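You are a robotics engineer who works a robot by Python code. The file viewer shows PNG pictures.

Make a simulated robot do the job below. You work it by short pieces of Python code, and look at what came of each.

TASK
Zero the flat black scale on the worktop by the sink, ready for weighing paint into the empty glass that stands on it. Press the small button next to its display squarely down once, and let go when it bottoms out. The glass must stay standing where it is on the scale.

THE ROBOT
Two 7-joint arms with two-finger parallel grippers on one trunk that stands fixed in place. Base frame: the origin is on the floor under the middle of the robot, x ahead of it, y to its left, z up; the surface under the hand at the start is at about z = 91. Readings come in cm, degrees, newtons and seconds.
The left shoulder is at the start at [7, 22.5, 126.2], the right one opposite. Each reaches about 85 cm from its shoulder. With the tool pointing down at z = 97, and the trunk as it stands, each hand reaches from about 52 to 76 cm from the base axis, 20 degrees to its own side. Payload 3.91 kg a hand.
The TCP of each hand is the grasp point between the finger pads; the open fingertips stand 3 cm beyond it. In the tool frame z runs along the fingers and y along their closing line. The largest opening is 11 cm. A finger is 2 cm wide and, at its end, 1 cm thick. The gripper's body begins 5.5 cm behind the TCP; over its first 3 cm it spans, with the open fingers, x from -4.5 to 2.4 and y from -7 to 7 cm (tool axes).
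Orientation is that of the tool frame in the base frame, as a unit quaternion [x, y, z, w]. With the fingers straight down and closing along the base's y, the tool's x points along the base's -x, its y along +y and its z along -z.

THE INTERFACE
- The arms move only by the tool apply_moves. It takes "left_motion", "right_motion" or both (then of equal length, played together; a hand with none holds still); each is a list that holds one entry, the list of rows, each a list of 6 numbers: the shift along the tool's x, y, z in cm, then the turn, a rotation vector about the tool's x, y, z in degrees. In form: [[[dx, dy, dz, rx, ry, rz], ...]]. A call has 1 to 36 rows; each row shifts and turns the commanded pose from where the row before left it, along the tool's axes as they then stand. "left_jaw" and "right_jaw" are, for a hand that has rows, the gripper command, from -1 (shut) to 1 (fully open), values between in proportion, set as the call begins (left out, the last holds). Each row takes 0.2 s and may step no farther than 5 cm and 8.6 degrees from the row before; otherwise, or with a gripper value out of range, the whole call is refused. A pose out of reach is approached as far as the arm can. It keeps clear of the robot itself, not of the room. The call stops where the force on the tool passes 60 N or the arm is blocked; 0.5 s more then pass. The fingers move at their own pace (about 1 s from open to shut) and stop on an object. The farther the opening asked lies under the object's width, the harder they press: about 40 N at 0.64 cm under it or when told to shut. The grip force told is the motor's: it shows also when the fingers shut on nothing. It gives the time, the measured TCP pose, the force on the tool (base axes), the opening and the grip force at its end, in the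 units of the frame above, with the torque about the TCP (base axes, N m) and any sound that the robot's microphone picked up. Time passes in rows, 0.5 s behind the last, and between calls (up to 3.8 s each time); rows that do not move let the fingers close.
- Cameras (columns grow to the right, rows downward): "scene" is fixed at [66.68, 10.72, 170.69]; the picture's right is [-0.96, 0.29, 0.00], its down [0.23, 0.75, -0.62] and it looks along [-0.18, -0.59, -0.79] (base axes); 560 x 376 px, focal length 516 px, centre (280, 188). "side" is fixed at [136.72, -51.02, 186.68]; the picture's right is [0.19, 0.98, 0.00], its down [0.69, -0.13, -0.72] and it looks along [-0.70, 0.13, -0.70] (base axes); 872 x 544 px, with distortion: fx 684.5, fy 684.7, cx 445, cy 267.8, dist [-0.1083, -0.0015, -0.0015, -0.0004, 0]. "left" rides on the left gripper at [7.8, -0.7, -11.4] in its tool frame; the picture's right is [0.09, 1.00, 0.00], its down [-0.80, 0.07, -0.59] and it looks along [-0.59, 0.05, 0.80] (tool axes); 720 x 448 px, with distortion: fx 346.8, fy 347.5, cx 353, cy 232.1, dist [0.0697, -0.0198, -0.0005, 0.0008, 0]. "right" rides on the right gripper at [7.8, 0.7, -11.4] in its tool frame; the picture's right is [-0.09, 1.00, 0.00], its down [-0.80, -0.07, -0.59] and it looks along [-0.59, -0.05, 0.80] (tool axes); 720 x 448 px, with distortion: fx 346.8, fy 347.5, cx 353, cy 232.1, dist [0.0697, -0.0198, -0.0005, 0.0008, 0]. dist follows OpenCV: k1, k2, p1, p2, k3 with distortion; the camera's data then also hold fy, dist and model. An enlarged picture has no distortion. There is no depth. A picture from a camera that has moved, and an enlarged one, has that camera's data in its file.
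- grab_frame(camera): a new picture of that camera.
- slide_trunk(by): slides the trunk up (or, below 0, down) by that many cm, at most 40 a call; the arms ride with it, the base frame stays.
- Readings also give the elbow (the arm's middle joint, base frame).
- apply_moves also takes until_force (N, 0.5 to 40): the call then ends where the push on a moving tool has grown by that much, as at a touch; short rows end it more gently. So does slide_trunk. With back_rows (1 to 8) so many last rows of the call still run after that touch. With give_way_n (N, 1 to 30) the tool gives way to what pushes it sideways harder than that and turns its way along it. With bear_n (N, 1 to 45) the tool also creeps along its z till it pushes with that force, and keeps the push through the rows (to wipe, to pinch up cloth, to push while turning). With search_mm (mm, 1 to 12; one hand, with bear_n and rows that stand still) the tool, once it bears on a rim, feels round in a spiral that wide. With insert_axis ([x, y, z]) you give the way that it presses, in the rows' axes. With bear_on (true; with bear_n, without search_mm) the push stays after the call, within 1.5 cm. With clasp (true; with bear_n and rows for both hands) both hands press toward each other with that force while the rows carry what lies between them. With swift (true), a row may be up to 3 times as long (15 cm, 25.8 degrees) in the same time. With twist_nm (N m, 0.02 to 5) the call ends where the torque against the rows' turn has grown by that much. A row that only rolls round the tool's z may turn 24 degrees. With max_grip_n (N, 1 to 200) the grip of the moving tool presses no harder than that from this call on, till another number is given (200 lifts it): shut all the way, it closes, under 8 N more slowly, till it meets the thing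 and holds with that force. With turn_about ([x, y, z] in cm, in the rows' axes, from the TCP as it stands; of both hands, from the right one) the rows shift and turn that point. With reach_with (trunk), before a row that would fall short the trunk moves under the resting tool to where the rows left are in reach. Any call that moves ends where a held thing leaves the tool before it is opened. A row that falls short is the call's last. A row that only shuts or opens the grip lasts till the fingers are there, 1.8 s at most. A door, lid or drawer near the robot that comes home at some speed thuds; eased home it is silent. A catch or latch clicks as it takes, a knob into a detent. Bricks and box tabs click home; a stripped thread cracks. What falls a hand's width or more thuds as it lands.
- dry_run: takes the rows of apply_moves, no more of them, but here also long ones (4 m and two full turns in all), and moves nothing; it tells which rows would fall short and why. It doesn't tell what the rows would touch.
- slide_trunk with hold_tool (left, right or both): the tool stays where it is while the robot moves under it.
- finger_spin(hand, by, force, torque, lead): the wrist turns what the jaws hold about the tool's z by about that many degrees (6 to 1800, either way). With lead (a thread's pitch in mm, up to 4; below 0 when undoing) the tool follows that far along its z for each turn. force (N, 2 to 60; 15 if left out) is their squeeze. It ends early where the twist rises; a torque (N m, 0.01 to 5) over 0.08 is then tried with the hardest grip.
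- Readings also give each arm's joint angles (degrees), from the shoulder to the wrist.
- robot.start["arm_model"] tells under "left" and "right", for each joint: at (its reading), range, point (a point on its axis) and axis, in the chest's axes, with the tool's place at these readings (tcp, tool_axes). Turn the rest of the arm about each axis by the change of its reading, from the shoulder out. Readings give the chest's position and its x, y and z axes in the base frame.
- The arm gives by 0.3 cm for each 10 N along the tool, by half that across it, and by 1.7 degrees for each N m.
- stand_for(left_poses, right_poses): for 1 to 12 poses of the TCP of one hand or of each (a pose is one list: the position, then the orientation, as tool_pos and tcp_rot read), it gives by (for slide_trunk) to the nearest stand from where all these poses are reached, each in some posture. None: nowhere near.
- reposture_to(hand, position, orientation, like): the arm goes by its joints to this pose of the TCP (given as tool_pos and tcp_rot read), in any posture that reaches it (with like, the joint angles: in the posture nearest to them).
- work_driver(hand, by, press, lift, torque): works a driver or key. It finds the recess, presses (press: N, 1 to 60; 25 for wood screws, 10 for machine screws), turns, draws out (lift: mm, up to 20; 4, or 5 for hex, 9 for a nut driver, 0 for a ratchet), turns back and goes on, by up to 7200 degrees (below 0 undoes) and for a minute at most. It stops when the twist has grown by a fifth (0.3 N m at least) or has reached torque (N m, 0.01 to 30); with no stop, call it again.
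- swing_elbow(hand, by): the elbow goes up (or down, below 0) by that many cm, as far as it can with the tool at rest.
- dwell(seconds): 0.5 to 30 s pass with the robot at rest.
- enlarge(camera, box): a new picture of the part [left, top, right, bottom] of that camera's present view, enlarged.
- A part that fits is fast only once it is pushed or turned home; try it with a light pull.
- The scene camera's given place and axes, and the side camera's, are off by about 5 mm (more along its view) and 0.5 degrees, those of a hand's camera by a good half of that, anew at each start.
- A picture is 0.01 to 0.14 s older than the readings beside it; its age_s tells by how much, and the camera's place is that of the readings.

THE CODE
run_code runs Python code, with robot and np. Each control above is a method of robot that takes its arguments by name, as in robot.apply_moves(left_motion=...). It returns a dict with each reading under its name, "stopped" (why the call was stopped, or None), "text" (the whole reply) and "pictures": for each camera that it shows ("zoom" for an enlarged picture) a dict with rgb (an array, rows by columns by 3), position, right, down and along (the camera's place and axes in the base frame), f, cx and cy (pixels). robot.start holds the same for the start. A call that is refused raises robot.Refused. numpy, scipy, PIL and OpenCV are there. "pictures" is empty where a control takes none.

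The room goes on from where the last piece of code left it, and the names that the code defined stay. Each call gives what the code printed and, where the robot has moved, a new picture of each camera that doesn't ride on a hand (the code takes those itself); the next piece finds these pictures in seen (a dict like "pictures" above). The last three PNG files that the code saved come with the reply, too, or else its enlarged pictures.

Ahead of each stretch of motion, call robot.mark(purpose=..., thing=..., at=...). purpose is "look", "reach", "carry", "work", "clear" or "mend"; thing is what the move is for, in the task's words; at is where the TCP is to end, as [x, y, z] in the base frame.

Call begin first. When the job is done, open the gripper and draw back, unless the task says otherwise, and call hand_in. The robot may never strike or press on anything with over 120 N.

Request:
begin()

```text
The code runs in /workdir/runs/start0.
clock: 0.0
left_tool_pos: [43.76, -7.77, 122.13]
left_tcp_rot: [0.0, 1.0, 0.001, 0.0]
left_contact_force: [0.5, 0.6, -0.1]
left_torque: [0.03, -0.01, -0.02]
left_grip_width: 10.98
left_finger_force: 0.0
left_joint angles: [150.9, -6.8, -124.0, 86.3, -48.8, 62.6, -171.7]
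left_elbow: [22.46, 17.29, 151.48]
right_tool_pos: [39.24, -40.7, 112.1]
right_tcp_rot: [0.0, 1.0, 0.001, -0.001]
right_contact_force: [0.5, -0.4, 0.1]
right_torque: [0.01, 0.0, -0.02]
right_grip_width: 11.01
right_finger_force: 0.0
right_joint angles: [-4.2, 127.9, 3.4, 115.1, -70.2, 32.9, 123.7]
right_elbow: [10.18, -46.16, 144.79]
trunk travel left (down, up): [-75.7, 18.3]
chest position: [0.42, -0.35, 126.12]
chest axes: [[1.0, 0.0, -0.0032], [0.0, 1.0, 0.0022], [0.0032, -0.0022, 1.0]]
at 0 s; pictures: scene, side
```

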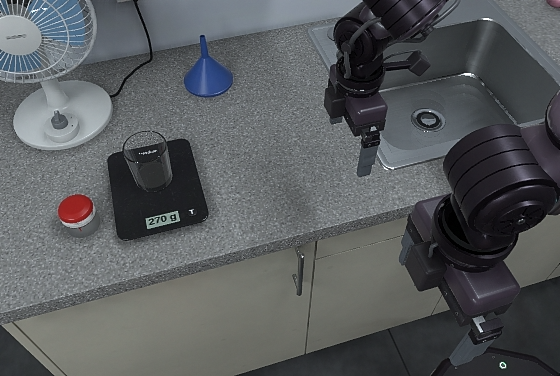

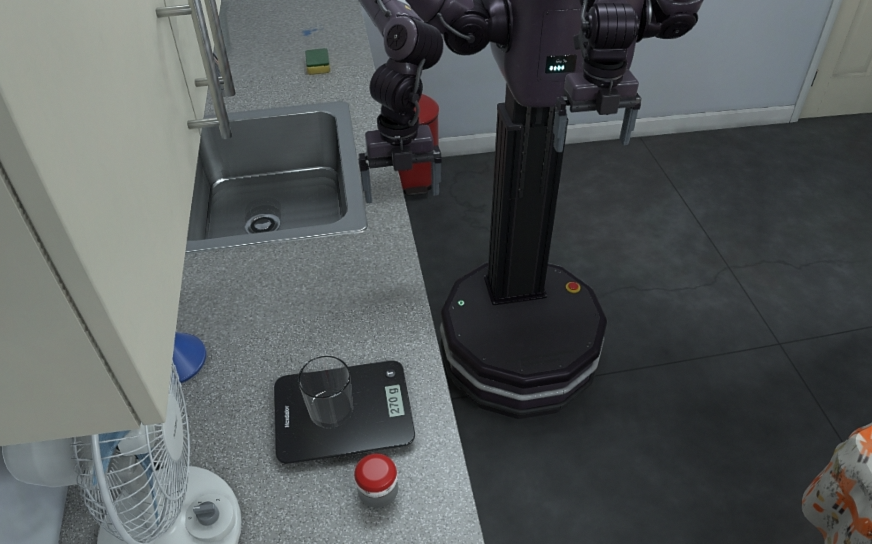

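```python
from PIL import Image
print(robot.start.keys())
print(robot.start['pictures']['scene'].keys())
z1=robot.enlarge(camera='scene',box=[100,120,220,250])['pictures']['zoom']
z2=robot.enlarge(camera='side',box=[265,340,425,480])['pictures']['zoom']
for z in (z1,z2):
    print({k:v for k,v in z.items() if k!='rgb'}, z['rgb'].shape)
r=robot.grab_frame(camera='right')['pictures']['right']
Image.fromarray(z1['rgb']).save('z1.png');Image.fromarray(z2['rgb']).save('z2.png');Image.fromarray(r['rgb']).save('r.png')
print(robot.start['arm_model'])
```

```text
dict_keys(['stopped', 'text', 'clock', 'left_tool_pos', 'left_tcp_rot', 'left_contact_force', 'left_torque', 'left_grip_width', 'left_finger_force', 'left_joint angles', 'left_elbow', 'right_tool_pos', 'right_tcp_rot', 'right_contact_force', 'right_torque', 'right_grip_width', 'right_finger_force', 'right_joint angles', 'right_elbow', 'trunk travel left (down, up)', 'chest position', 'chest axes', 'pictures', 'arm_model'])
dict_keys(['position', 'right', 'down', 'along', 'f', 'cx', 'cy', 'age_s', 'rgb'])
{'position': array([ 66.68,  10.72, 170.69]), 'right': array([-0.9566,  0.2913,  0.    ]), 'down': array([ 0.2294,  0.7535, -0.6161]), 'along': array([-0.1794, -0.5894, -0.7877]), 'f': 1494.0, 'cx': 627.1, 'cy': 196.7, 'age_s': 0.029} (376, 560, 3)
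{'position': array([136.72, -51.02, 186.68]), 'right': array([0.1867, 0.9824, 0.    ]), 'down': array([ 0.6857, -0.1303, -0.7162]), 'along': array([-0.7036,  0.1337, -0.6979]), 'f': 2586.0, 'cx': 820.4, 'cy': -273.1, 'age_s': 0.046} (545, 872, 3)
{'left': {'at': [150.86, -6.83, -123.97, 86.28, -48.85, 62.56, -171.74], 'range': [[-66.0, 170.0], [-23.0, 147.0], [-147.0, 147.0], [2.0, 144.0], [-84.0, 84.0], [-115.0, 115.0], [-172.0, 172.0]], 'point': [[6.59, 15.78, 0.01], [6.59, 22.78, -0.01], [10.92, 21.72, 7.81], [21.89, 17.62, 25.35], [36.23, -6.17, 18.64], [42.84, -7.14, 15.23], [42.87, -7.16, 9.73]], 'axis': [[0.0, -1.0, 0.0022], [-0.875, 0.0011, 0.4841], [-0.4807, 0.117, -0.8691], [0.7579, 0.554, -0.3446], [-0.4511, 0.0633, -0.8902], [0.1439, 0.9896, -0.0025], [-0.0056, 0.0033, 1.0]], 'slides': [False, False, False, False, False, False, False], 'tcp': [42.94, -7.2, -3.77], 'tool_axes': [[-1.0, 0.0002, -0.0056], [0.0002, 1.0, -0.0033], [0.0056, -0.0033, -1.0]]}, 'right': {'at': [-4.15, 127.93, 3.44, 115.12, -70.18, 32.87, 123.7], 'range': [[-66.0, 170.0], [-23.0, 147.0], [-147.0, 147.0], [2.0, 144.0], [-84.0, 84.0], [-115.0, 115.0], [-172.0, 172.0]], 'point': [[6.59, -15.22, 0.07], [6.59, -22.22, 0.09], [6.97, -29.31, 5.62], [9.86, -45.77, 18.5], [36.06, -36.69, 11.59], [38.35, -40.1, 5.31], [38.38, -40.11, -0.19]], 'axis': [[0.0, -1.0, 0.0022], [-0.9976, 0.0002, 0.0691], [0.0425, -0.7874, 0.615], [-0.0055, 0.6153, 0.7882], [0.4625, -0.6973, 0.5476], [0.8322, 0.5545, 0.0032], [0.0058, -0.003, -1.0]], 'slides': [False, False, False, False, False, False, False], 'tcp': [38.46, -40.15, -13.69], 'tool_axes': [[-1.0, 0.0005, -0.0058], [0.0005, 1.0, -0.003], [0.0058, -0.003, -1.0]]}}
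at 0 s; pictures: z1.png, z2.png, r.png
```

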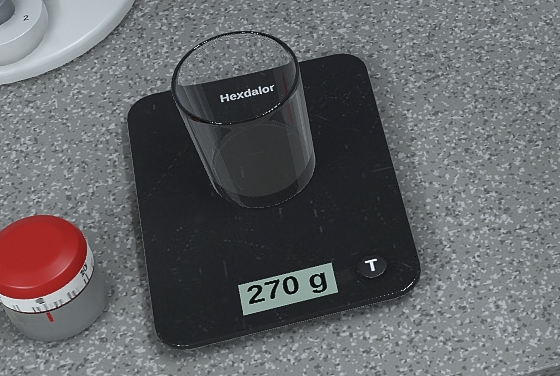

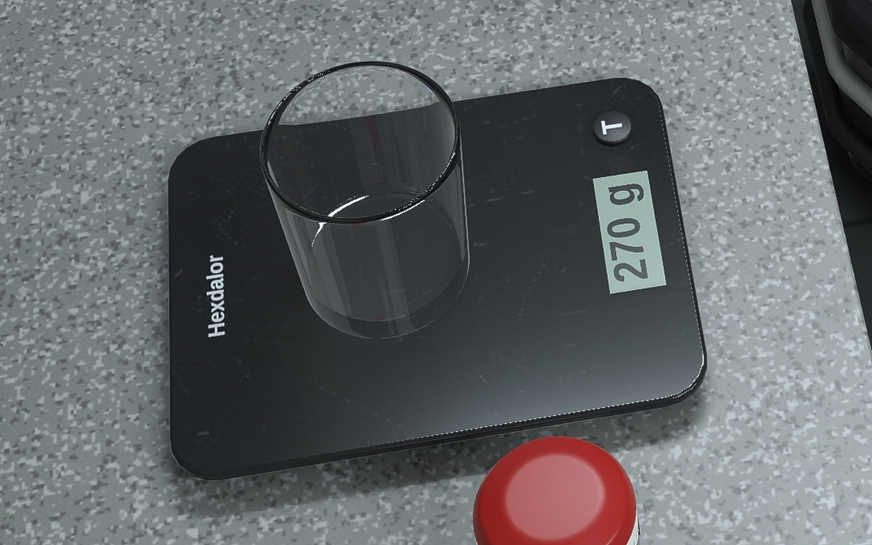

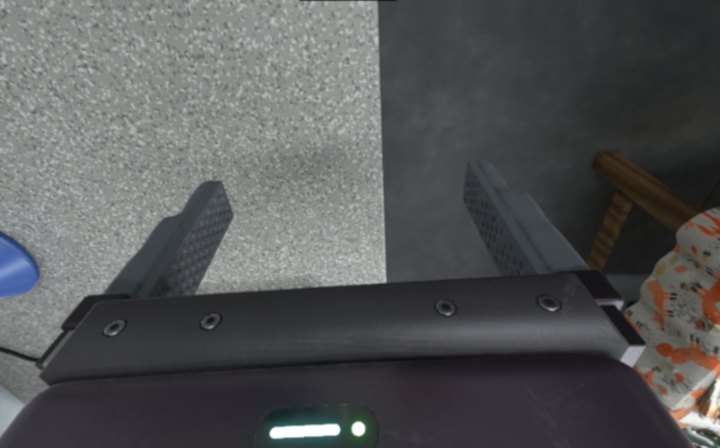

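```python
def ray(c,u,v):
    d=np.array(c['along'])+np.array(c['right'])*(u-c['cx'])/c['f']+np.array(c['down'])*(v-c['cy'])/c.get('fy',c['f'])
    return np.array(c['position'],float), d/np.linalg.norm(d)
def tri(rs):
    A=np.zeros((3,3));b=np.zeros(3)
    for o,d in rs:
        M=np.eye(3)-np.outer(d,d);A+=M;b+=M@o
    p=np.linalg.solve(A,b)
    return p,[float(np.linalg.norm(np.cross(p-o,d))) for o,d in rs]
def onz(r,z):
    o,d=r;return o+d*(z-o[2])/d[2]
np.set_printoptions(precision=2,suppress=True)
pairs={'T':((372,265),(612,126.5)),'disp TL':((238.5,284),(610,293.5)),'disp TR':((331.5,262.5),(593,178)),'disp BR':((338,293),(649,170.5)),'disp BL':((244,315),(666,285.5)),'rim':((236,77),(361,141)),'hex':((247,93),(216,296))}
for k,(a,b) in pairs.items(): print(k,*tri([ray(z1,*a),ray(z2,*b)]))
z3=robot.enlarge(camera='scene',box=[140,185,230,245])['pictures']['zoom']
z4=robot.enlarge(camera='side',box=[320,340,465,430])['pictures']['zoom']
Image.fromarray(z3['rgb']).save('z1.png');Image.fromarray(z4['rgb']).save('z2.png')
```

```text
T [ 66.03 -46.93  93.15] [0.1862888509092718, 0.18628885090926328]
disp TL [ 74.42 -48.16  92.8 ] [0.1502490664280837, 0.15024906642807714]
disp TR [ 68.46 -48.1   92.87] [0.1991647901097505, 0.1991647901097348]
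disp BR [ 68.49 -45.63  92.86] [0.17964237045390555, 0.17964237045390988]
disp BL [ 74.42 -45.76  92.73] [0.15288882243692883, 0.15288882243690677]
rim [ 71.45 -57.32 101.77] [0.2409788890680182, 0.2409788890679796]
hex [ 71.53 -64.5   92.74] [0.2971111551938456, 0.2971111551938796]
at 0 s; pictures: z1.png, z2.png
```

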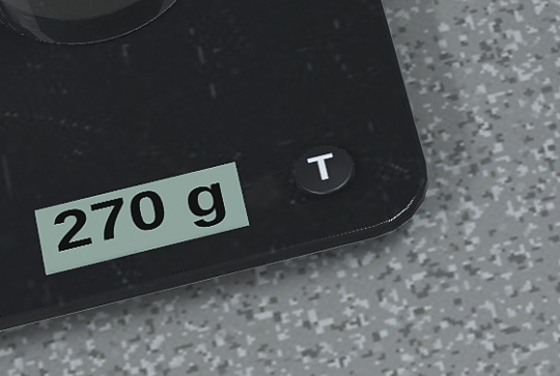

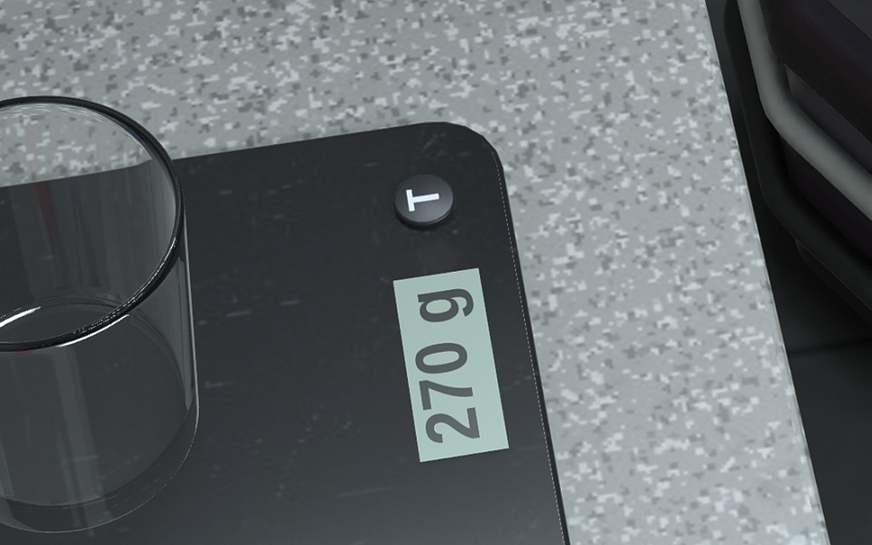

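```python
from scipy.spatial.transform import Rotation as Rot
print(tri([ray(z3,323,168.5),ray(z4,424.5,199)]))
for a in [(296,172),(351,165)]: print(onz(ray(z3,*a),93.15))
for a in [(261,150),(461,130)]: print(onz(ray(z2,*a),101.8))
R0=Rot.from_quat([0,1,0,0])
def Ry(yaw): return Rot.from_euler('z',yaw,degrees=True)*R0
def rows_to(p0,R_0,pts):
    rows=[];p=np.array(p0,float);R=R_0
    for q,Q in pts:
        rows.append([float(x) for x in np.r_[R.inv().apply(np.array(q)-p),(R.inv()*Q).as_rotvec(degrees=True)]])
        p=np.array(q,float);R=Q
    return rows
p0=np.array(robot.start['right_tool_pos']);Q0=Rot.from_quat(robot.start['right_tcp_rot'])
for yaw in (-35,-50,-62,-90):
    print(yaw, robot.stand_for(right_poses=[[66,-46.9,95.5,*Ry(yaw).as_quat()],[66,-46.9,103,*Ry(yaw).as_quat()]])['text'])
    print(robot.dry_run(right_motion=[rows_to(p0,Q0,[([66,-46.9,103],Ry(yaw)),([66,-46.9,95.5],Ry(yaw))])])['text'])
```

```text
(array([ 66.02, -46.9 ,  93.11]), [0.19004444242079682, 0.19004444242076463])
[ 66.93 -46.8   93.15]
[ 65.33 -46.57  93.15]
[ 70.93 -61.45 101.8 ]
[ 71.43 -53.45 101.8 ]
-35 by: None
right hand would fall short: row 1, 2 (row 1: joint 1, 2 at its end (1 is at the shoulder); short by 6.0 cm and 7.0 degrees; another posture of the arm reaches the last pose; with reach_with the robot looks for a place from which the rows are in reach)
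-50 by: None
right hand would fall short: row 1, 2 (row 1: joint 1, 2 at its end (1 is at the shoulder); short by 6.0 cm and 10.0 degrees; another posture of the arm reaches the last pose; with reach_with the robot looks for a place from which the rows are in reach)
-62 by: None
right hand would fall short: row 1, 2 (row 1: joint 1, 2 at its end (1 is at the shoulder); short by 6.0 cm and 13.0 degrees; another posture of the arm reaches the last pose; with reach_with the robot looks for a place from which the rows are in reach)
-90 by: None
right hand would fall short: row 1, 2 (row 1: joint 1, 2, 7 at its end (1 is at the shoulder); short by 6.1 cm and 18.0 degrees; another posture of the arm reaches the last pose; with reach_with the robot looks for a place from which the rows are in reach)
at 0 s; pictures: scene, side
```

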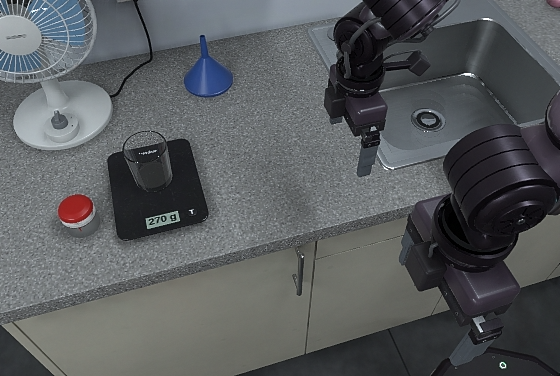

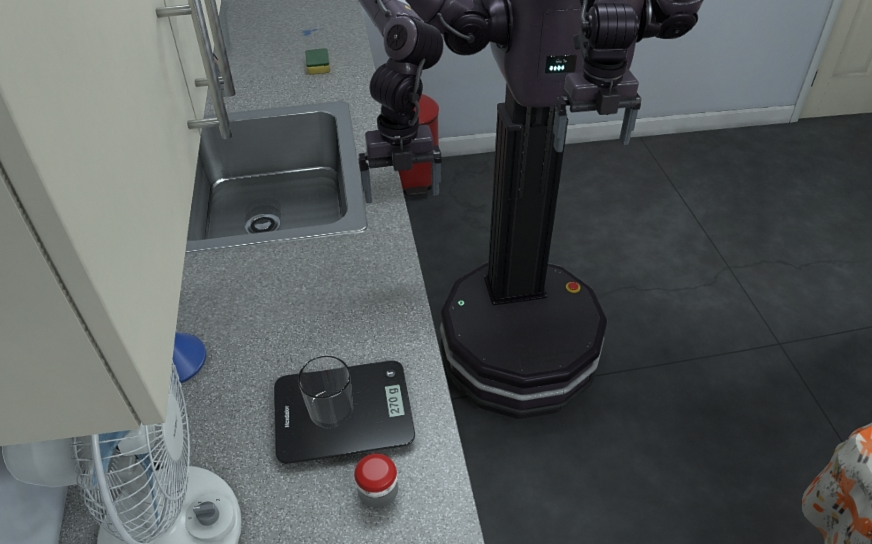

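```python
from scipy.optimize import least_squares
M=robot.start['arm_model']['right']
at=np.array(M['at']);rng=np.array(M['range']);P=np.array(M['point']);AX=np.array(M['axis'])
C0=np.array(robot.start['chest position']);CA=np.array(robot.start['chest axes']).T
def fk(q,dz=0,full=False):
    R=np.eye(3);t=np.zeros(3);pts=[]
    for i in range(7):
        pts.append(R@P[i]+t)
        Ri=Rot.from_rotvec(AX[i]/np.linalg.norm(AX[i])*np.radians(q[i]-at[i])).as_matrix()
        t=t+R@(P[i]-Ri@P[i]);R=R@Ri
    c=C0+[0,0,dz]
    p=CA@(R@np.array(M['tcp'])+t)+c;Q=CA@R@np.array(M['tool_axes']).T
    if full: return p,Q,np.array([CA@x+c for x in pts])
    return p,Q
print(fk(at,0,True))
def ik(p,Q,q0,dz=0,w=0.002):
    def f(q):
        a,B=fk(q,dz)
        return np.r_[a-p,0.5*(Rot.from_matrix(B)*Q.inv()).as_rotvec(degrees=True),w*(q-q0)]
    s=least_squares(f,np.clip(q0,rng[:,0]+.1,rng[:,1]-.1),bounds=(rng[:,0],rng[:,1]))
    return s.x,np.linalg.norm(s.fun[:3]),np.linalg.norm(s.fun[3:6])*2
for dz in (5,0,-5,-10):
  for z in (95.7,101):
    q,e,a=ik(np.array([66,-46.9,z]),Ry(-45),at,dz)
    print(dz,z,q,round(e,2),round(a,2),fk(q,dz,True)[2][3])
for yaw in (-35,-50):
  for z in (95.5,98,100,103):
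    print(yaw,z, robot.stand_for(right_poses=[[66,-46.9,z,*Ry(yaw).as_quat()]])['text'])
```

```text
(array([ 38.84, -40.47, 112.22]), array([[-1.,  0.,  0.],
       [ 0.,  1., -0.],
       [-0., -0., -1.]]), array([[  7.01, -15.57, 126.14],
       [  7.01, -22.57, 126.14],
       [  7.41, -29.67, 131.65],
       [ 10.34, -46.16, 144.49],
       [ 36.52, -37.07, 137.51],
       [ 38.79, -40.46, 131.22],
       [ 38.8 , -40.46, 125.72]]))
5 95.7 [-66.   146.03  14.7   62.76 -32.18  37.78 172.  ] 7.05 7.2 [ 30.79 -38.91 139.61]
5 101 [-66.   147.    15.85  57.51 -34.76  43.31 172.  ] 4.41 6.35 [ 31.06 -38.45 139.74]
0 95.7 [-66.   147.    15.76  57.79 -34.65  43.03 172.  ] 4.54 6.32 [ 31.05 -38.45 134.74]
0 101 [-66.   147.    22.37  51.6  -47.08  45.69 162.64] 3.25 5.92 [ 31.13 -38.27 134.86]
-5 95.7 [-66.   147.    21.88  51.97 -46.17  45.66 163.35] 3.29 5.94 [ 31.13 -38.28 129.85]
-5 101 [-66.   147.    31.58  45.15 -62.9   43.9  150.11] 3.04 5.96 [ 31.21 -38.03 130.06]
-10 95.7 [-66.   147.    30.97  45.54 -61.95  44.13 150.86] 3.03 5.93 [ 31.21 -38.05 125.04]
-10 101 [-66.   147.    42.87  38.35 -77.73  37.4  138.35] 3.4 6.61 [ 31.27 -37.77 125.34]
-35 95.5 by: None
-35 98 by: None
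-35 100 by: None
-35 103 by: None
-50 95.5 by: None
-50 98 by: None
-50 100 by: None
-50 103 by: None
at 0 s; pictures: scene, side
```

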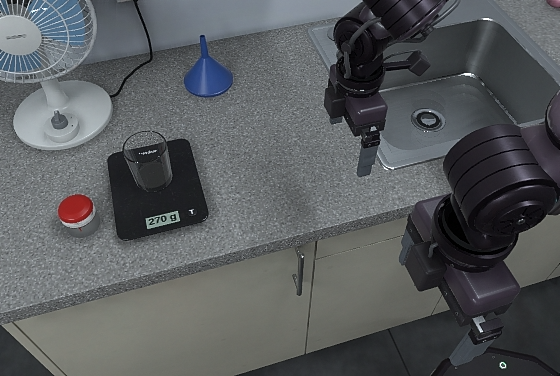

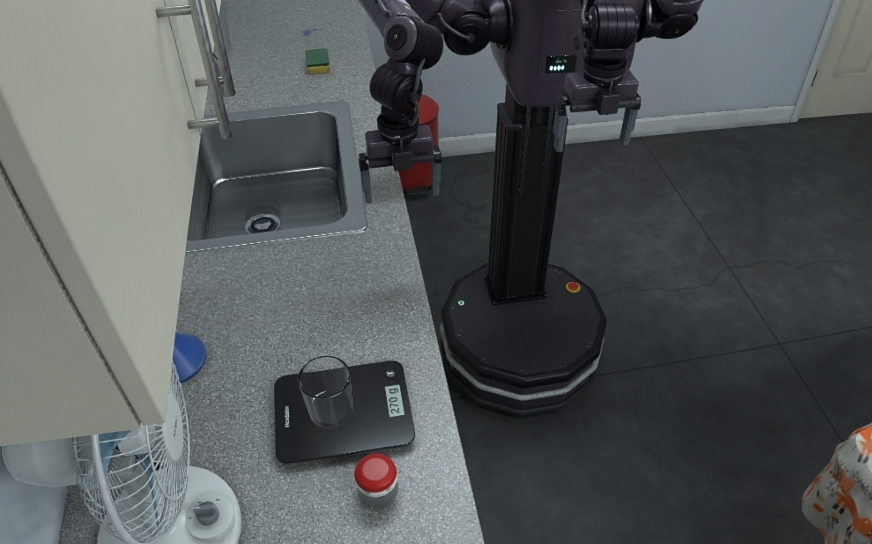

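```python
rs=np.random.default_rng(0)
for yaw in (-45,):
  for dz in (0,-5):
    sols=[]
    for k in range(40):
        q0=rs.uniform(rng[:,0],rng[:,1])
        q,e,a=ik(np.array([66,-46.9,95.7]),Ry(yaw),q0,dz,w=0.0005)
        if e<0.3 and a<0.5: sols.append(q)
    sols.sort(key=lambda q:q[2])
    print(yaw,dz)
    for q in sols: print(q, fk(q,dz,True)[2][3], round(min((q-rng[:,0]).min(),(rng[:,1]-q).min()),1))
print(robot.stand_for(right_poses=[[*p0,*Q0.as_quat()]]))
print(robot.stand_for(right_poses=[[62,-45,96,*Ry(-45).as_quat()]]))
```

```text
-45 0
[ 71.99  25.59   4.58  11.67 -35.73 -84.4   54.82] [ 33.29 -35.67 119.69] 9.7
[ 64.42  18.33   7.87  25.82  20.99 -91.75   4.13] [ 33.47 -32.27 115.66] 23.3
[ 70.31  17.41   7.9   16.18  33.51 -86.91  -7.47] [ 34.55 -31.81 118.38] 14.2
[ 63.61  18.57   8.2   27.1   17.72 -92.3    7.05] [ 33.28 -32.4  115.31] 22.7
[ 67.74  24.39   8.63  18.71 -31.41 -88.28  50.62] [ 32.93 -35.24 117.66] 16.7
[ 73.4   17.37   8.72  11.    35.96 -84.02  -9.89] [ 34.92 -31.82 119.88] 9.0
[ 76.18  17.62   9.51   6.25  36.47 -81.37 -10.47] [ 35.15 -31.97 121.24] 4.3
[ 78.61  18.06   9.98   2.    35.55 -79.13  -9.67] [ 35.25 -32.2  122.46] 0.0
[ 66.    23.65  10.02  21.71 -28.06 -89.81  47.48] [ 32.79 -34.93 116.81] 19.7
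[ 61.7   20.45  11.    29.71  -5.46 -93.36  27.33] [ 32.57 -33.41 114.6 ] 21.6
[ 61.89  20.81  11.29  29.27  -8.95 -93.18  30.38] [ 32.55 -33.6  114.72] 21.8
[ 63.43  22.19  11.41  26.3  -19.81 -91.95  39.97] [ 32.6  -34.27 115.53] 23.0
-45 -5
[ 82.73  27.03  -1.13   2.   -44.58 -83.71  62.68] [ 33.79 -36.17 119.74] 0.0
[ 82.73  27.03  -1.13   2.   -44.58 -83.71  62.67] [ 33.79 -36.17 119.74] 0.0
[ 82.73  27.03  -1.13   2.   -44.57 -83.71  62.67] [ 33.79 -36.17 119.74] 0.0
[ 69.44  18.36   2.57  25.12  35.06 -96.84  -8.01] [ 34.34 -32.11 113.02] 18.2
[ 66.78  18.93   3.64  29.56  27.69 -98.58  -1.3 ] [ 33.84 -32.43 111.8 ] 16.4
[ 77.47  26.72   4.82  10.32 -45.08 -88.79  62.95] [ 33.53 -36.21 117.29] 8.3
[ 65.1   19.33   5.1   32.33  20.63 -99.48   4.93] [ 33.47 -32.67 111.05] 15.5
[ 83.21  17.49   6.48   2.    44.61 -83.71 -17.55] [ 35.59 -31.81 119.74] 0.0
[ 83.21  17.49   6.48   2.    44.61 -83.71 -17.55] [ 35.59 -31.81 119.74] 0.0
[  63.34   19.93    8.45   35.14    6.38 -100.25   17.16] [ 33.01 -33.07 110.29] 14.7
[  63.25   20.      8.88   35.28    4.55 -100.29   18.72] [ 32.98 -33.13 110.26] 14.7
[  63.13   20.31   10.42   35.38   -2.32 -100.31   24.54] [ 32.88 -33.33 110.23] 14.7
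[ 64.01  21.19  12.93  33.62 -15.9  -99.85  36.13] [ 32.86 -33.84 110.7 ] 15.2
[ 64.09  21.25  13.02  33.46 -16.56 -99.81  36.7 ] [ 32.86 -33.87 110.74] 15.2
{'stopped': None, 'text': 'by: 0.0', 'by': 0.0, 'pictures': {}}
{'stopped': None, 'text': 'by: -10.0', 'by': -10.0, 'pictures': {}}
at 0 s; pictures: scene, side
```

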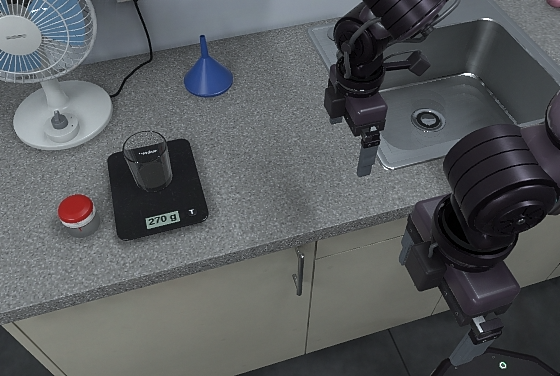

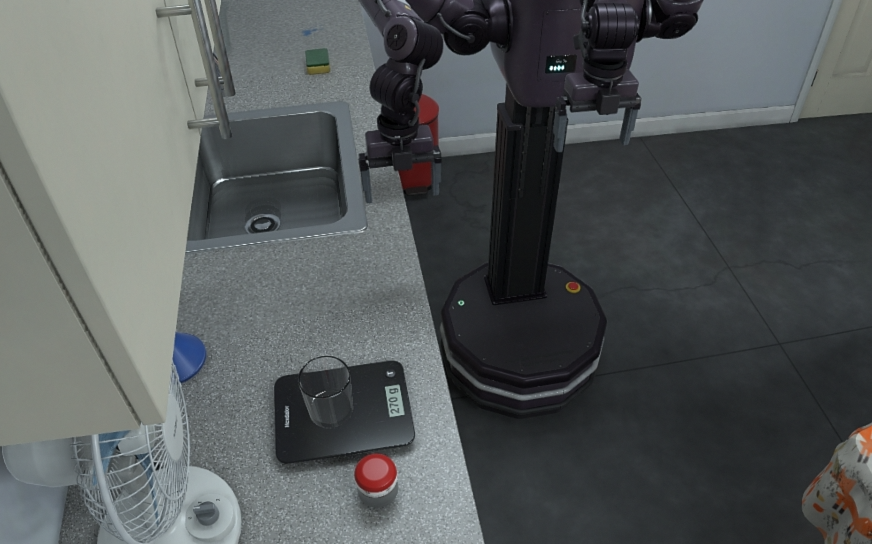

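```python
for tgt,yaw in (([64,-45.5,106],-50),([62,-44,108],-50),([65,-46,103],-50)):
    qg,e,a=ik(np.array(tgt),Ry(yaw),np.array([62,20,10,35,0,-98,25.]),0)
    print(tgt,qg,e,a)
    for s in np.linspace(0,1,11):
        p,Q,pts=fk(at+(qg-at)*s,0,True)
        print(round(s,1),p,'z',Q[:,2],'elbow',pts[3],'wrist',pts[5])
# cabinet and left arm
sd=robot.start['pictures']['side']
for z in (135,140,145,150): print(z,onz(ray(sd,166,424),z),onz(ray(sd,203,130),z))
```

```text
[64, -45.5, 106] [  59.36   19.21   10.29   50.63    1.71 -111.87   26.71] 0.00044409454774491775 0.0003645644884035889
0.0 [ 38.84 -40.47 112.22] z [ 0. -0. -1.] elbow [ 10.34 -46.16 144.49] wrist [ 38.79 -40.46 131.22]
0.1 [ 47.67 -43.54 116.06] z [ 0.4   0.02 -0.92] elbow [  8.47 -49.22 139.99] wrist [ 40.02 -43.84 133.45]
0.2 [ 54.4  -48.26 121.78] z [ 0.71 -0.04 -0.7 ] elbow [  7.71 -51.34 134.87] wrist [ 40.86 -47.53 135.08]
0.3 [ 58.22 -54.67 127.33] z [ 0.88 -0.18 -0.45] elbow [  8.16 -52.43 129.52] wrist [ 41.55 -51.28 135.81]
0.4 [ 59.37 -61.91 130.55] z [ 0.89 -0.38 -0.26] elbow [  9.83 -52.45 124.35] wrist [ 42.47 -54.73 135.45]
0.5 [ 58.98 -68.4  130.08] z [ 0.79 -0.58 -0.21] elbow [ 12.59 -51.42 119.74] wrist [ 43.99 -57.42 134.04]
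0.6 [ 58.49 -72.31 125.89] z [ 0.64 -0.71 -0.31] elbow [ 16.2  -49.35 116.03] wrist [ 46.41 -58.9  131.85]
0.7 [ 58.94 -72.11 119.33] z [ 0.48 -0.7  -0.53] elbow [ 20.36 -46.34 113.45] wrist [ 49.86 -58.72 129.31]
0.8 [ 60.53 -67.14 112.53] z [ 0.33 -0.56 -0.76] elbow [ 24.69 -42.47 112.16] wrist [ 54.24 -56.54 126.98]
0.9 [ 62.59 -57.83 107.61] z [ 0.18 -0.3  -0.94] elbow [ 28.79 -37.9  112.19] wrist [ 59.15 -52.13 125.41]
1.0 [ 64.  -45.5 106. ] z [-0.  0. -1.] elbow [ 32.28 -32.78 113.45] wrist [ 63.99 -45.49 125.  ]
[62, -44, 108] [  56.96   18.09   11.43   57.32   -0.04 -115.     28.73] 1.426909639907339 1.1015930001703347
0.0 [ 38.84 -40.47 112.22] z [ 0. -0. -1.] elbow [ 10.34 -46.16 144.49] wrist [ 38.79 -40.46 131.22]
0.1 [ 47.47 -43.23 115.7 ] z [ 0.4   0.01 -0.92] elbow [  8.53 -49.25 139.93] wrist [ 39.95 -43.52 133.14]
0.2 [ 54.2  -47.47 121.11] z [ 0.7  -0.04 -0.71] elbow [  7.8  -51.37 134.76] wrist [ 40.81 -46.8  134.57]
0.3 [ 58.19 -53.3  126.54] z [ 0.87 -0.17 -0.46] elbow [  8.25 -52.44 129.35] wrist [ 41.6  -50.11 135.24]
0.4 [ 59.58 -60.02 129.93] z [ 0.89 -0.36 -0.27] elbow [  9.88 -52.43 124.1 ] wrist [ 42.6  -53.13 134.99]
0.5 [ 59.35 -66.16 129.87] z [ 0.8  -0.56 -0.21] elbow [ 12.57 -51.34 119.39] wrist [ 44.14 -55.49 133.85]
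0.6 [ 58.84 -69.95 126.23] z [ 0.65 -0.69 -0.31] elbow [ 16.1  -49.2  115.55] wrist [ 46.46 -56.76 132.03]
0.7 [ 59.09 -69.89 120.18] z [ 0.49 -0.7  -0.51] elbow [ 20.17 -46.1  112.82] wrist [ 49.68 -56.56 129.9 ]
0.8 [ 60.36 -65.26 113.72] z [ 0.35 -0.56 -0.75] elbow [ 24.41 -42.14 111.37] wrist [ 53.74 -54.53 127.94]
0.9 [ 62.07 -56.36 108.95] z [ 0.2  -0.31 -0.93] elbow [ 28.44 -37.47 111.22] wrist [ 58.3  -50.48 126.62]
1.0 [ 63.18 -44.46 107.34] z [ 0.02 -0.01 -1.  ] elbow [ 31.88 -32.27 112.3 ] wrist [ 62.83 -44.32 126.34]
[65, -46, 103] [  60.12   19.33   10.24   44.37    1.62 -106.34   26.66] 0.00031320979184178317 0.0002793532885002087
0.0 [ 38.84 -40.47 112.22] z [ 0. -0. -1.] elbow [ 10.34 -46.16 144.49] wrist [ 38.79 -40.46 131.22]
0.1 [ 47.77 -43.73 116.28] z [ 0.4   0.02 -0.91] elbow [  8.45 -49.22 139.99] wrist [ 40.09 -44.14 133.65]
0.2 [ 54.46 -48.81 122.11] z [ 0.71 -0.03 -0.7 ] elbow [  7.68 -51.33 134.88] wrist [ 40.9  -48.21 135.39]
0.3 [ 58.18 -55.64 127.54] z [ 0.88 -0.17 -0.45] elbow [  8.15 -52.43 129.54] wrist [ 41.51 -52.38 136.06]
0.4 [ 59.25 -63.27 130.41] z [ 0.89 -0.37 -0.27] elbow [  9.83 -52.46 124.39] wrist [ 42.35 -56.21 135.45]
0.5 [ 58.89 -70.02 129.41] z [ 0.79 -0.57 -0.22] elbow [ 12.62 -51.43 119.81] wrist [ 43.85 -59.2  133.61]
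0.6 [ 58.55 -73.98 124.63] z [ 0.64 -0.69 -0.33] elbow [ 16.27 -49.37 116.13] wrist [ 46.36 -60.81 130.86]
0.7 [ 59.25 -73.66 117.5 ] z [ 0.49 -0.69 -0.54] elbow [ 20.46 -46.36 113.6 ] wrist [ 50.02 -60.57 127.72]
0.8 [ 61.12 -68.42 110.22] z [ 0.34 -0.54 -0.77] elbow [ 24.82 -42.51 112.37] wrist [ 54.68 -58.11 124.82]
0.9 [ 63.43 -58.74 104.93] z [ 0.19 -0.29 -0.94] elbow [ 28.94 -37.95 112.47] wrist [ 59.9  -53.24 122.77]
1.0 [ 65. -46. 103.] z [-0.  0. -1.] elbow [ 32.43 -32.84 113.8 ] wrist [ 64.99 -45.99 122.  ]
135 [ 99.32 -68.81 135.  ] [ 52.02 -68.51 135.  ]
140 [102.94 -67.09 140.  ] [ 60.21 -66.82 140.  ]
145 [106.56 -65.37 145.  ] [ 68.41 -65.12 145.  ]
150 [110.18 -63.64 150.  ] [ 76.6  -63.43 150.  ]
at 0 s; pictures: none, as the robot has not moved
```

```python
def pathinfo(qg):
    S=np.linspace(0,1,21);F=[fk(at+(qg-at)*s,0,True) for s in S]
    ps=np.array([f[0] for f in F]);a,b=ps[0],ps[-1];u=(b-a)/np.linalg.norm(b-a)
    t=np.clip((ps-a)@u,0,np.linalg.norm(b-a))
    dev=np.linalg.norm(ps-a-np.outer(t,u),axis=1).max()
    return dev,ps[:,1].min(),ps[:,2].min(),ps[:,2].max(),ps[:,0].max()
def ik5(p,Q,j5,q0):
    def f(q):
        a,B=fk(q)
        return np.r_[a-p,0.5*(Rot.from_matrix(B)*Q.inv()).as_rotvec(degrees=True),0.1*(q[4]-j5)]
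    s=least_squares(f,q0,bounds=(rng[:,0],rng[:,1]));return s.x,np.linalg.norm(s.fun[:6])
for tgt in ([48,-40,104],[52,-40,104],[56,-41,103],[56,-36,103],[60,-42,103]):
  for j5 in (-70,-55,-35,0):
    qg,e=ik5(np.array(tgt),Ry(-30),j5,np.array([55,35,10,60,j5,-90,55.]))
    print(tgt,j5,qg,round(e,2),np.array(pathinfo(qg)),fk(qg,0,True)[2][3])
```

```text
[48, -40, 104] -70 [  24.72   -1.45   34.44  103.67  -31.5  -115.     24.66] 8.0 [ 22.58 -53.77  99.1  121.14  58.39] [ 21.06 -22.94  99.56]
[48, -40, 104] -55 [  23.54    0.3    31.84  103.98  -25.2  -115.     21.1 ] 7.73 [ 22.78 -53.72  99.26 121.17  58.8 ] [ 20.54 -23.78  99.32]
[48, -40, 104] -35 [  21.99    2.91   28.22  104.31  -16.36 -115.     16.13] 7.44 [ 23.09 -53.72  99.43 121.26  59.32] [ 19.84 -25.04  99.06]
[48, -40, 104] 0 [  19.54    8.09   21.64  104.55   -0.01 -115.      6.96] 7.24 [ 23.79 -53.99  99.55 121.59  60.15] [ 18.66 -27.53  98.86]
[52, -40, 104] -70 [  32.68    2.35   31.94   91.59  -33.25 -115.     29.61] 6.87 [ 24.08 -57.1   99.91 122.3   58.82] [ 24.6  -24.86 101.86]
[52, -40, 104] -55 [  31.61    3.7    29.35   92.26  -26.73 -115.     25.47] 6.55 [ 24.25 -57.03 100.09 122.4   59.27] [ 24.15 -25.49 101.61]
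[52, -40, 104] -35 [  30.22    5.84   25.62   92.95  -17.45 -115.     19.64] 6.22 [ 24.56 -57.05 100.29 122.62  59.86] [ 23.54 -26.49 101.33]
[52, -40, 104] 0 [  28.17   10.37   18.57   93.46   -0.01 -115.      8.82] 5.98 [ 25.36 -57.4  100.43 123.16  60.78] [ 22.56 -28.6  101.12]
[56, -41, 103] -70 [  42.49    6.45   32.01   75.41  -40.34 -115.     37.53] 4.78 [ 26.85 -62.23 100.25 124.15  58.62] [ 28.31 -26.99 105.38]
[56, -41, 103] -55 [  41.03    7.14   29.26   77.28  -32.71 -115.     31.98] 4.35 [ 26.87 -61.87 100.5  124.24  58.79] [ 27.78 -27.27 104.91]
[56, -41, 103] -35 [  39.26    8.66   25.04   79.14  -21.65 -115.     24.19] 3.87 [ 27.06 -61.6  100.77 124.42  59.62] [ 27.1  -27.92 104.42]
[56, -41, 103] 0 [  37.01   12.76   16.33   80.5    -0.01 -115.      9.38] 3.5 [ 27.97 -61.91 100.99 125.03  60.86] [ 26.08 -29.75 104.03]
[56, -36, 103] -70 [  38.67    1.33   27.8    81.77  -37.57 -115.     39.86] 5.41 [ 24.77 -57.6   99.83 121.09  59.5 ] [ 27.12 -24.2  103.84]
[56, -36, 103] -55 [  37.51    2.4    25.02   83.05  -30.42 -115.     34.92] 5.02 [ 24.89 -57.38 100.05 121.18  59.9 ] [ 26.67 -24.67 103.49]
[56, -36, 103] -35 [  36.08    4.31   20.87   84.36  -20.04 -115.     27.91] 4.6 [ 25.18 -57.25 100.3  121.37  60.51] [ 26.1  -25.54 103.1 ]
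[56, -36, 103] 0 [  34.3     8.78   12.61   85.33   -0.01 -115.     14.66] 4.27 [ 26.14 -57.61 100.49 121.98  61.48] [ 25.29 -27.59 102.8 ]
[60, -42, 103] -70 [  56.75   12.51   32.98   51.18  -56.32 -115.     54.23] 2.94 [ 31.01 -68.82 101.58 126.46  62.29] [ 32.22 -30.14 111.61]
[60, -42, 103] -55 [  52.29   11.01   29.95   59.62  -43.32 -115.     42.78] 2.28 [ 30.02 -67.02 101.82 126.17  61.6 ] [ 31.21 -29.28 109.61]
[60, -42, 103] -35 [  49.07   11.27   25.15   64.83  -28.74 -115.     31.2 ] 1.61 [ 29.7  -66.11 102.15 126.23  61.06] [ 30.3  -29.27 108.34]
[60, -42, 103] 0 [  45.92   14.76   13.85   68.32   -0.   -115.      9.86] 1.03 [ 30.53 -66.17 102.45 127.03  60.65] [ 29.11 -30.68 107.43]
at 0 s; pictures: none, as the robot has not moved
```

```python
import time
t0=time.time()
def ikfree(p,q0,dz):
    def f(q):
        a,B=fk(q,dz)
        return np.r_[a-p,30*(B[:,2]-[0,0,-1]),0.0005*(q-q0)]
    s=least_squares(f,q0,bounds=(rng[:,0],rng[:,1]),max_nfev=60);return s.x,np.linalg.norm(s.fun[:6])
for dz in (0,-8):
    sols=[]
    for k in range(70):
        q,e=ikfree(np.array([66,-46.9,95.7]),rs.uniform(rng[:,0],rng[:,1]),dz)
        if e<2: sols.append((q,e))
    sols.sort(key=lambda q:q[0][2])
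    print(dz,len(sols))
    for q,e in sols:
        if abs(q[2])<25: continue
        p,B,pts=fk(q,dz,True)
        print(q,round(e,2),'yaw',round(np.degrees(np.arctan2(-B[1,0],-B[0,0]))),pts[3])
print(time.time()-t0)
```

```text
0 27
-8 31
[102.71  20.66 147.    26.95  61.49  58.39 -35.82] 1.95 yaw -113 [ 34.39 -34.16 122.59]
[102.71  20.66 147.    26.96  61.48  58.39 171.99] 1.95 yaw 39 [ 34.39 -34.16 122.59]
[ 102.71   20.65  147.     26.95   61.49   58.39 -117.89] 1.95 yaw -31 [ 34.39 -34.16 122.59]
[102.71  20.66 147.    26.96  61.48  58.39 171.5 ] 1.95 yaw 40 [ 34.39 -34.16 122.59]
[102.71  20.66 147.    26.96  61.48  58.39 167.52] 1.95 yaw 44 [ 34.39 -34.16 122.59]
[102.71  20.65 147.    26.95  61.49  58.39 -81.55] 1.95 yaw -67 [ 34.39 -34.16 122.59]
[102.7   20.66 147.    26.94  61.49  58.39  30.09] 1.95 yaw -179 [ 34.39 -34.16 122.58]
[ 102.71   20.66  147.     26.95   61.49   58.39 -110.84] 1.95 yaw -38 [ 34.39 -34.16 122.59]
[102.7   20.66 147.    26.94  61.49  58.39 138.61] 1.95 yaw 73 [ 34.39 -34.16 122.59]
4.092751979827881
at 0 s; pictures: none, as the robot has not moved
```

```python
for E in ([68,-38,105],[68,-39,105],[68,-40,106],[69,-37,106]):
    qg,e,a=ik(np.array(E),Ry(-45),np.array([62,15,10,40,0,-105,30.]),0)
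    print(E,qg,round(e,2),np.array(pathinfo(qg)))
sc=robot.start['pictures']['scene']
print('timer',tri([ray(sc,76,208),ray(sd,375,472)]))
print('funnel',onz(ray(sc,208,80),91),'fan',onz(ray(sc,62,117),91))
```

```text
[68, -38, 105] [  63.91   12.8     6.29   42.9    -0.32 -107.51   31.06] 0.0 [ 35.77 -71.26 104.7  128.27  68.  ]
[68, -39, 105] [  64.65   13.68    6.6    41.44   -0.68 -106.86   30.47] 0.0 [ 36.04 -72.03 104.73 128.7   68.  ]
[68, -40, 106] [  66.31   14.67    6.67   39.98   -1.08 -107.12   29.94] 0.0 [ 36.26 -72.86 105.67 129.41  68.  ]
[69, -37, 106] [  67.34   12.13    5.     38.63    0.   -106.51   31.88] 0.0 [ 36.71 -72.04 105.46 128.6   69.04]
timer (array([ 85.55, -51.42,  96.3 ]), [0.24366369418063474, 0.2436636941806209])
funnel [ 55.31 -84.53  91.  ] fan [ 88.54 -81.77  91.  ]
at 0 s; pictures: none, as the robot has not moved
```

```python
E=[68,-39,105]
qg,e,a=ik(np.array(E),Ry(-45),np.array([62,15,10,40,0,-105,30.]),0)
robot.mark(purpose='reach',thing='small button next to the display of the scale',at=E)
try:
    r=robot.reposture_to(hand='right',position=E,orientation=[float(x) for x in Ry(-45).as_quat()],like=[float(x) for x in qg])
    print(r['text'])
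    h1=robot.grab_frame(camera='right')['pictures']['right']
    Image.fromarray(h1['rgb']).save('r.png')
except robot.Refused as ex:
    print('refused',ex)
```

```text
clock: 5.2
left_tool_pos: [43.76, -7.77, 122.12]
left_tcp_rot: [0.0, 1.0, 0.001, -0.001]
left_contact_force: [0.3, 0.7, 0.2]
left_torque: [0.02, -0.01, -0.01]
left_grip_width: 10.98
left_finger_force: 0.1
left_joint angles: [151.0, -6.9, -123.7, 86.4, -49.0, 62.6, -171.6]
left_elbow: [22.55, 17.34, 151.52]
right_tool_pos: [67.97, -39.02, 105.13]
right_tcp_rot: [0.382, 0.924, 0.0, -0.002]
right_contact_force: [-0.2, 0.6, 1.5]
right_torque: [0.01, -0.04, 0.04]
right_grip_width: 11.01
right_finger_force: 0.0
right_joint angles: [63.4, 13.6, 6.4, 44.4, 0.7, -108.4, 29.3]
right_elbow: [33.85, -29.91, 115.03]
trunk travel left (down, up): [-75.7, 18.3]
chest position: [0.55, -0.17, 126.21]
chest axes: [[1.0, 0.0, -0.0046], [0.0, 1.0, 0.0017], [0.0046, -0.0017, 1.0]]
at 5 s; pictures: scene, side, r.png
```

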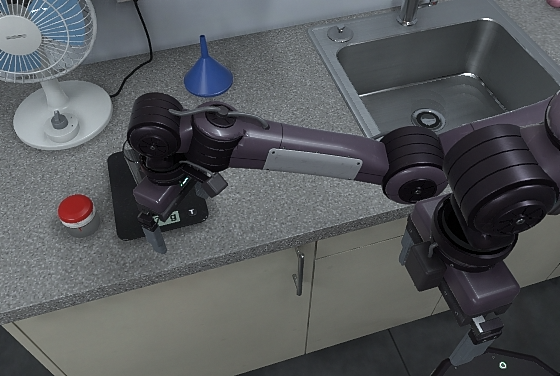

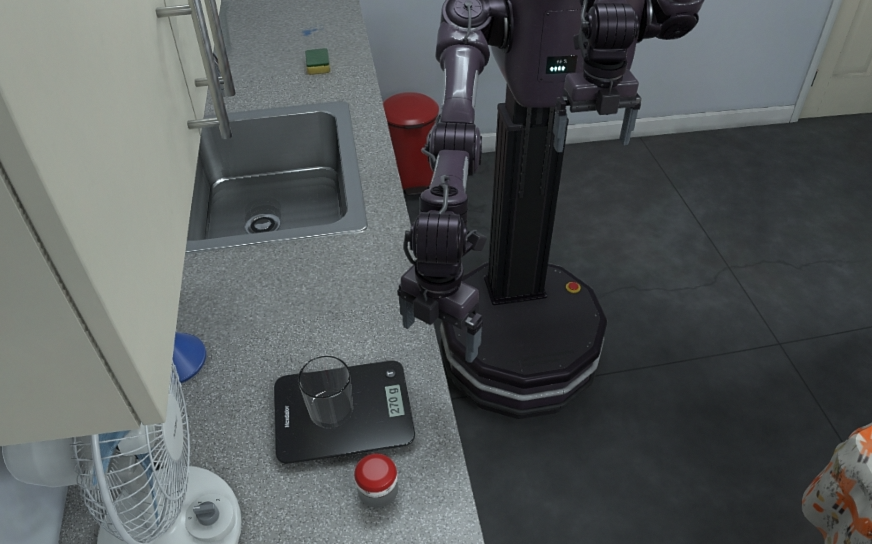

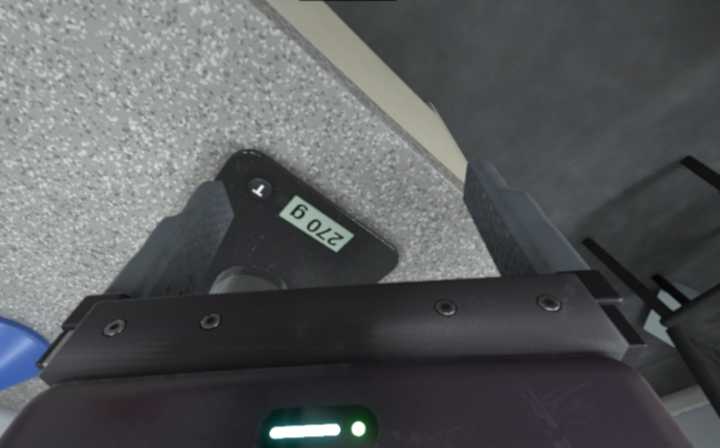

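```python
hz=robot.enlarge(camera='right',box=[190,150,370,262])['pictures']['zoom']
print({k:v for k,v in hz.items() if k!='rgb'})
def proj(c,p):
    d=np.array(p)-c['position'];return np.array([c['cx']+c['f']*(d@c['right'])/(d@c['along']),c['cy']+c.get('fy',c['f'])*(d@c['down'])/(d@c['along'])])
print(proj(hz,[66.02,-46.9,93.11]))
Image.fromarray(hz['rgb']).save('r.png')
p1=np.array(r['right_tool_pos']);Q1=Rot.from_quat(r['right_tcp_rot'])
print(robot.dry_run(right_motion=[rows_to(p1,Q1,[([66,-46.9,99],Ry(-55)),([66,-46.9,95.3],Ry(-55))])])['text'])
```

```text
{'position': array([ 62.92, -32.89, 116.5 ]), 'right': array([ 0.77,  0.64, -0.  ]), 'down': array([ 0.52, -0.62,  0.59]), 'along': array([ 0.38, -0.45, -0.81]), 'f': 1400.1, 'cx': 650.4, 'cy': 329.4, 'age_s': 0.032}
[299.87 136.74]
every row is in reach
at 5 s; pictures: scene, side, r.png
```

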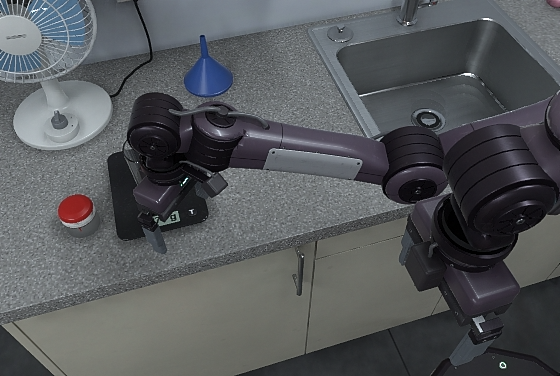

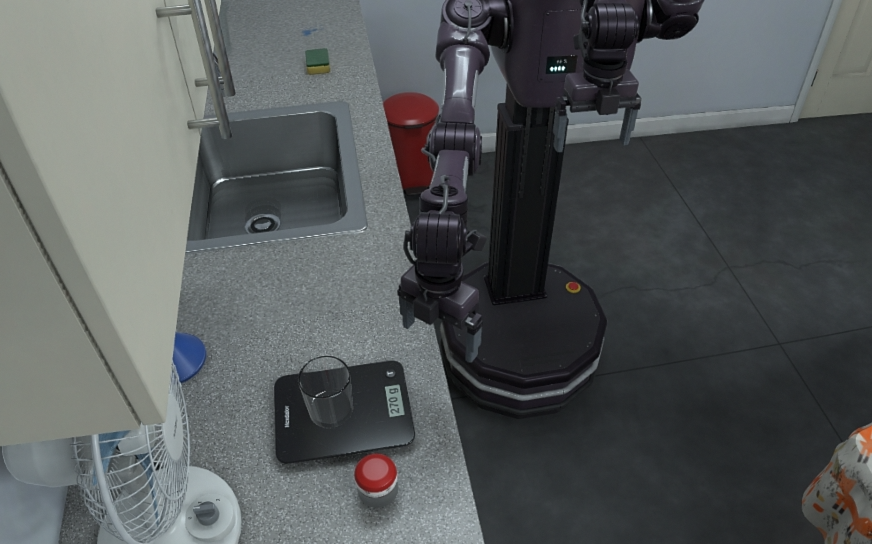

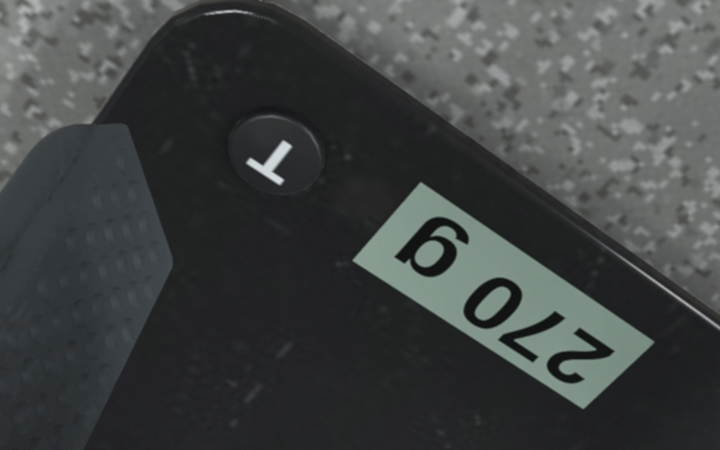

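```python
rh1=ray(hz,276,155)
B,res=tri([rh1,rh1,rh1,rh1,rh1,ray(z3,323,168.5),ray(z4,424.5,199)])
print(B,res,onz(rh1,93.1))
from scipy.spatial.transform import Slerp
def path(pa,Qa,pb,Qb,n):
    sl=Slerp([0,1],Rot.concatenate([Qa,Qb]));out=[]
    for i in range(1,n+1):
        s=i/n;s=0.5*s+0.5*(3*s*s-2*s**3)
        out.append((np.array(pa)+(np.array(pb)-pa)*s,sl(s)))
    return out
H=np.array([B[0],B[1],B[2]+3+2.2])
robot.mark(purpose='reach',thing='small button next to the display of the scale',at=[float(x) for x in H])
r=robot.apply_moves(right_motion=[rows_to(p1,Q1,path(p1,Q1,H,Ry(-55),8))],right_jaw=-1)
print(r['text'])
hz2=robot.enlarge(camera='right',box=[260,130,440,242])['pictures']['zoom']
sz=robot.enlarge(camera='side',box=[290,290,480,420])['pictures']['zoom']
cz=robot.enlarge(camera='scene',box=[130,160,250,240])['pictures']['zoom']
Image.fromarray(hz2['rgb']).save('r.png');Image.fromarray(sz['rgb']).save('z2.png');Image.fromarray(cz['rgb']).save('z1.png')
```

```text
[ 65.9  -47.22  93.33] [0.15752249833356613, 0.15752249833356613, 0.15752249833356613, 0.15752249833356613, 0.15752249833356613, 0.5859415770283453, 0.21694856396742568] [ 65.88 -47.54  93.1 ]
clock: 7.9
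left_tool_pos: [43.77, -7.78, 122.13]
left_tcp_rot: [0.0, 1.0, 0.001, -0.001]
left_contact_force: [0.3, 0.1, -0.6]
left_torque: [0.0, 0.0, 0.0]
left_grip_width: 10.98
left_finger_force: 0.1
left_joint angles: [151.0, -6.8, -123.8, 86.4, -49.0, 62.6, -171.7]
left_elbow: [22.55, 17.34, 151.52]
right_tool_pos: [65.85, -47.33, 98.36]
right_tcp_rot: [0.463, 0.886, -0.001, 0.003]
right_contact_force: [0.6, 0.9, 0.2]
right_torque: [-0.03, 0.02, 0.04]
right_grip_width: 0.02
right_finger_force: 30.7
right_joint angles: [60.1, 19.9, 10.6, 37.4, 2.9, -99.0, 29.9]
right_elbow: [32.23, -33.4, 113.74]
right joints allow a turn about the tool's z of: [180.0, -10.0]
trunk travel left (down, up): [-75.7, 18.3]
chest position: [0.54, -0.22, 126.21]
chest axes: [[1.0, 0.0, -0.0046], [0.0, 1.0, 0.002], [0.0046, -0.002, 1.0]]
at 8 s; pictures: scene, side, r.png, z2.png, z1.png
```

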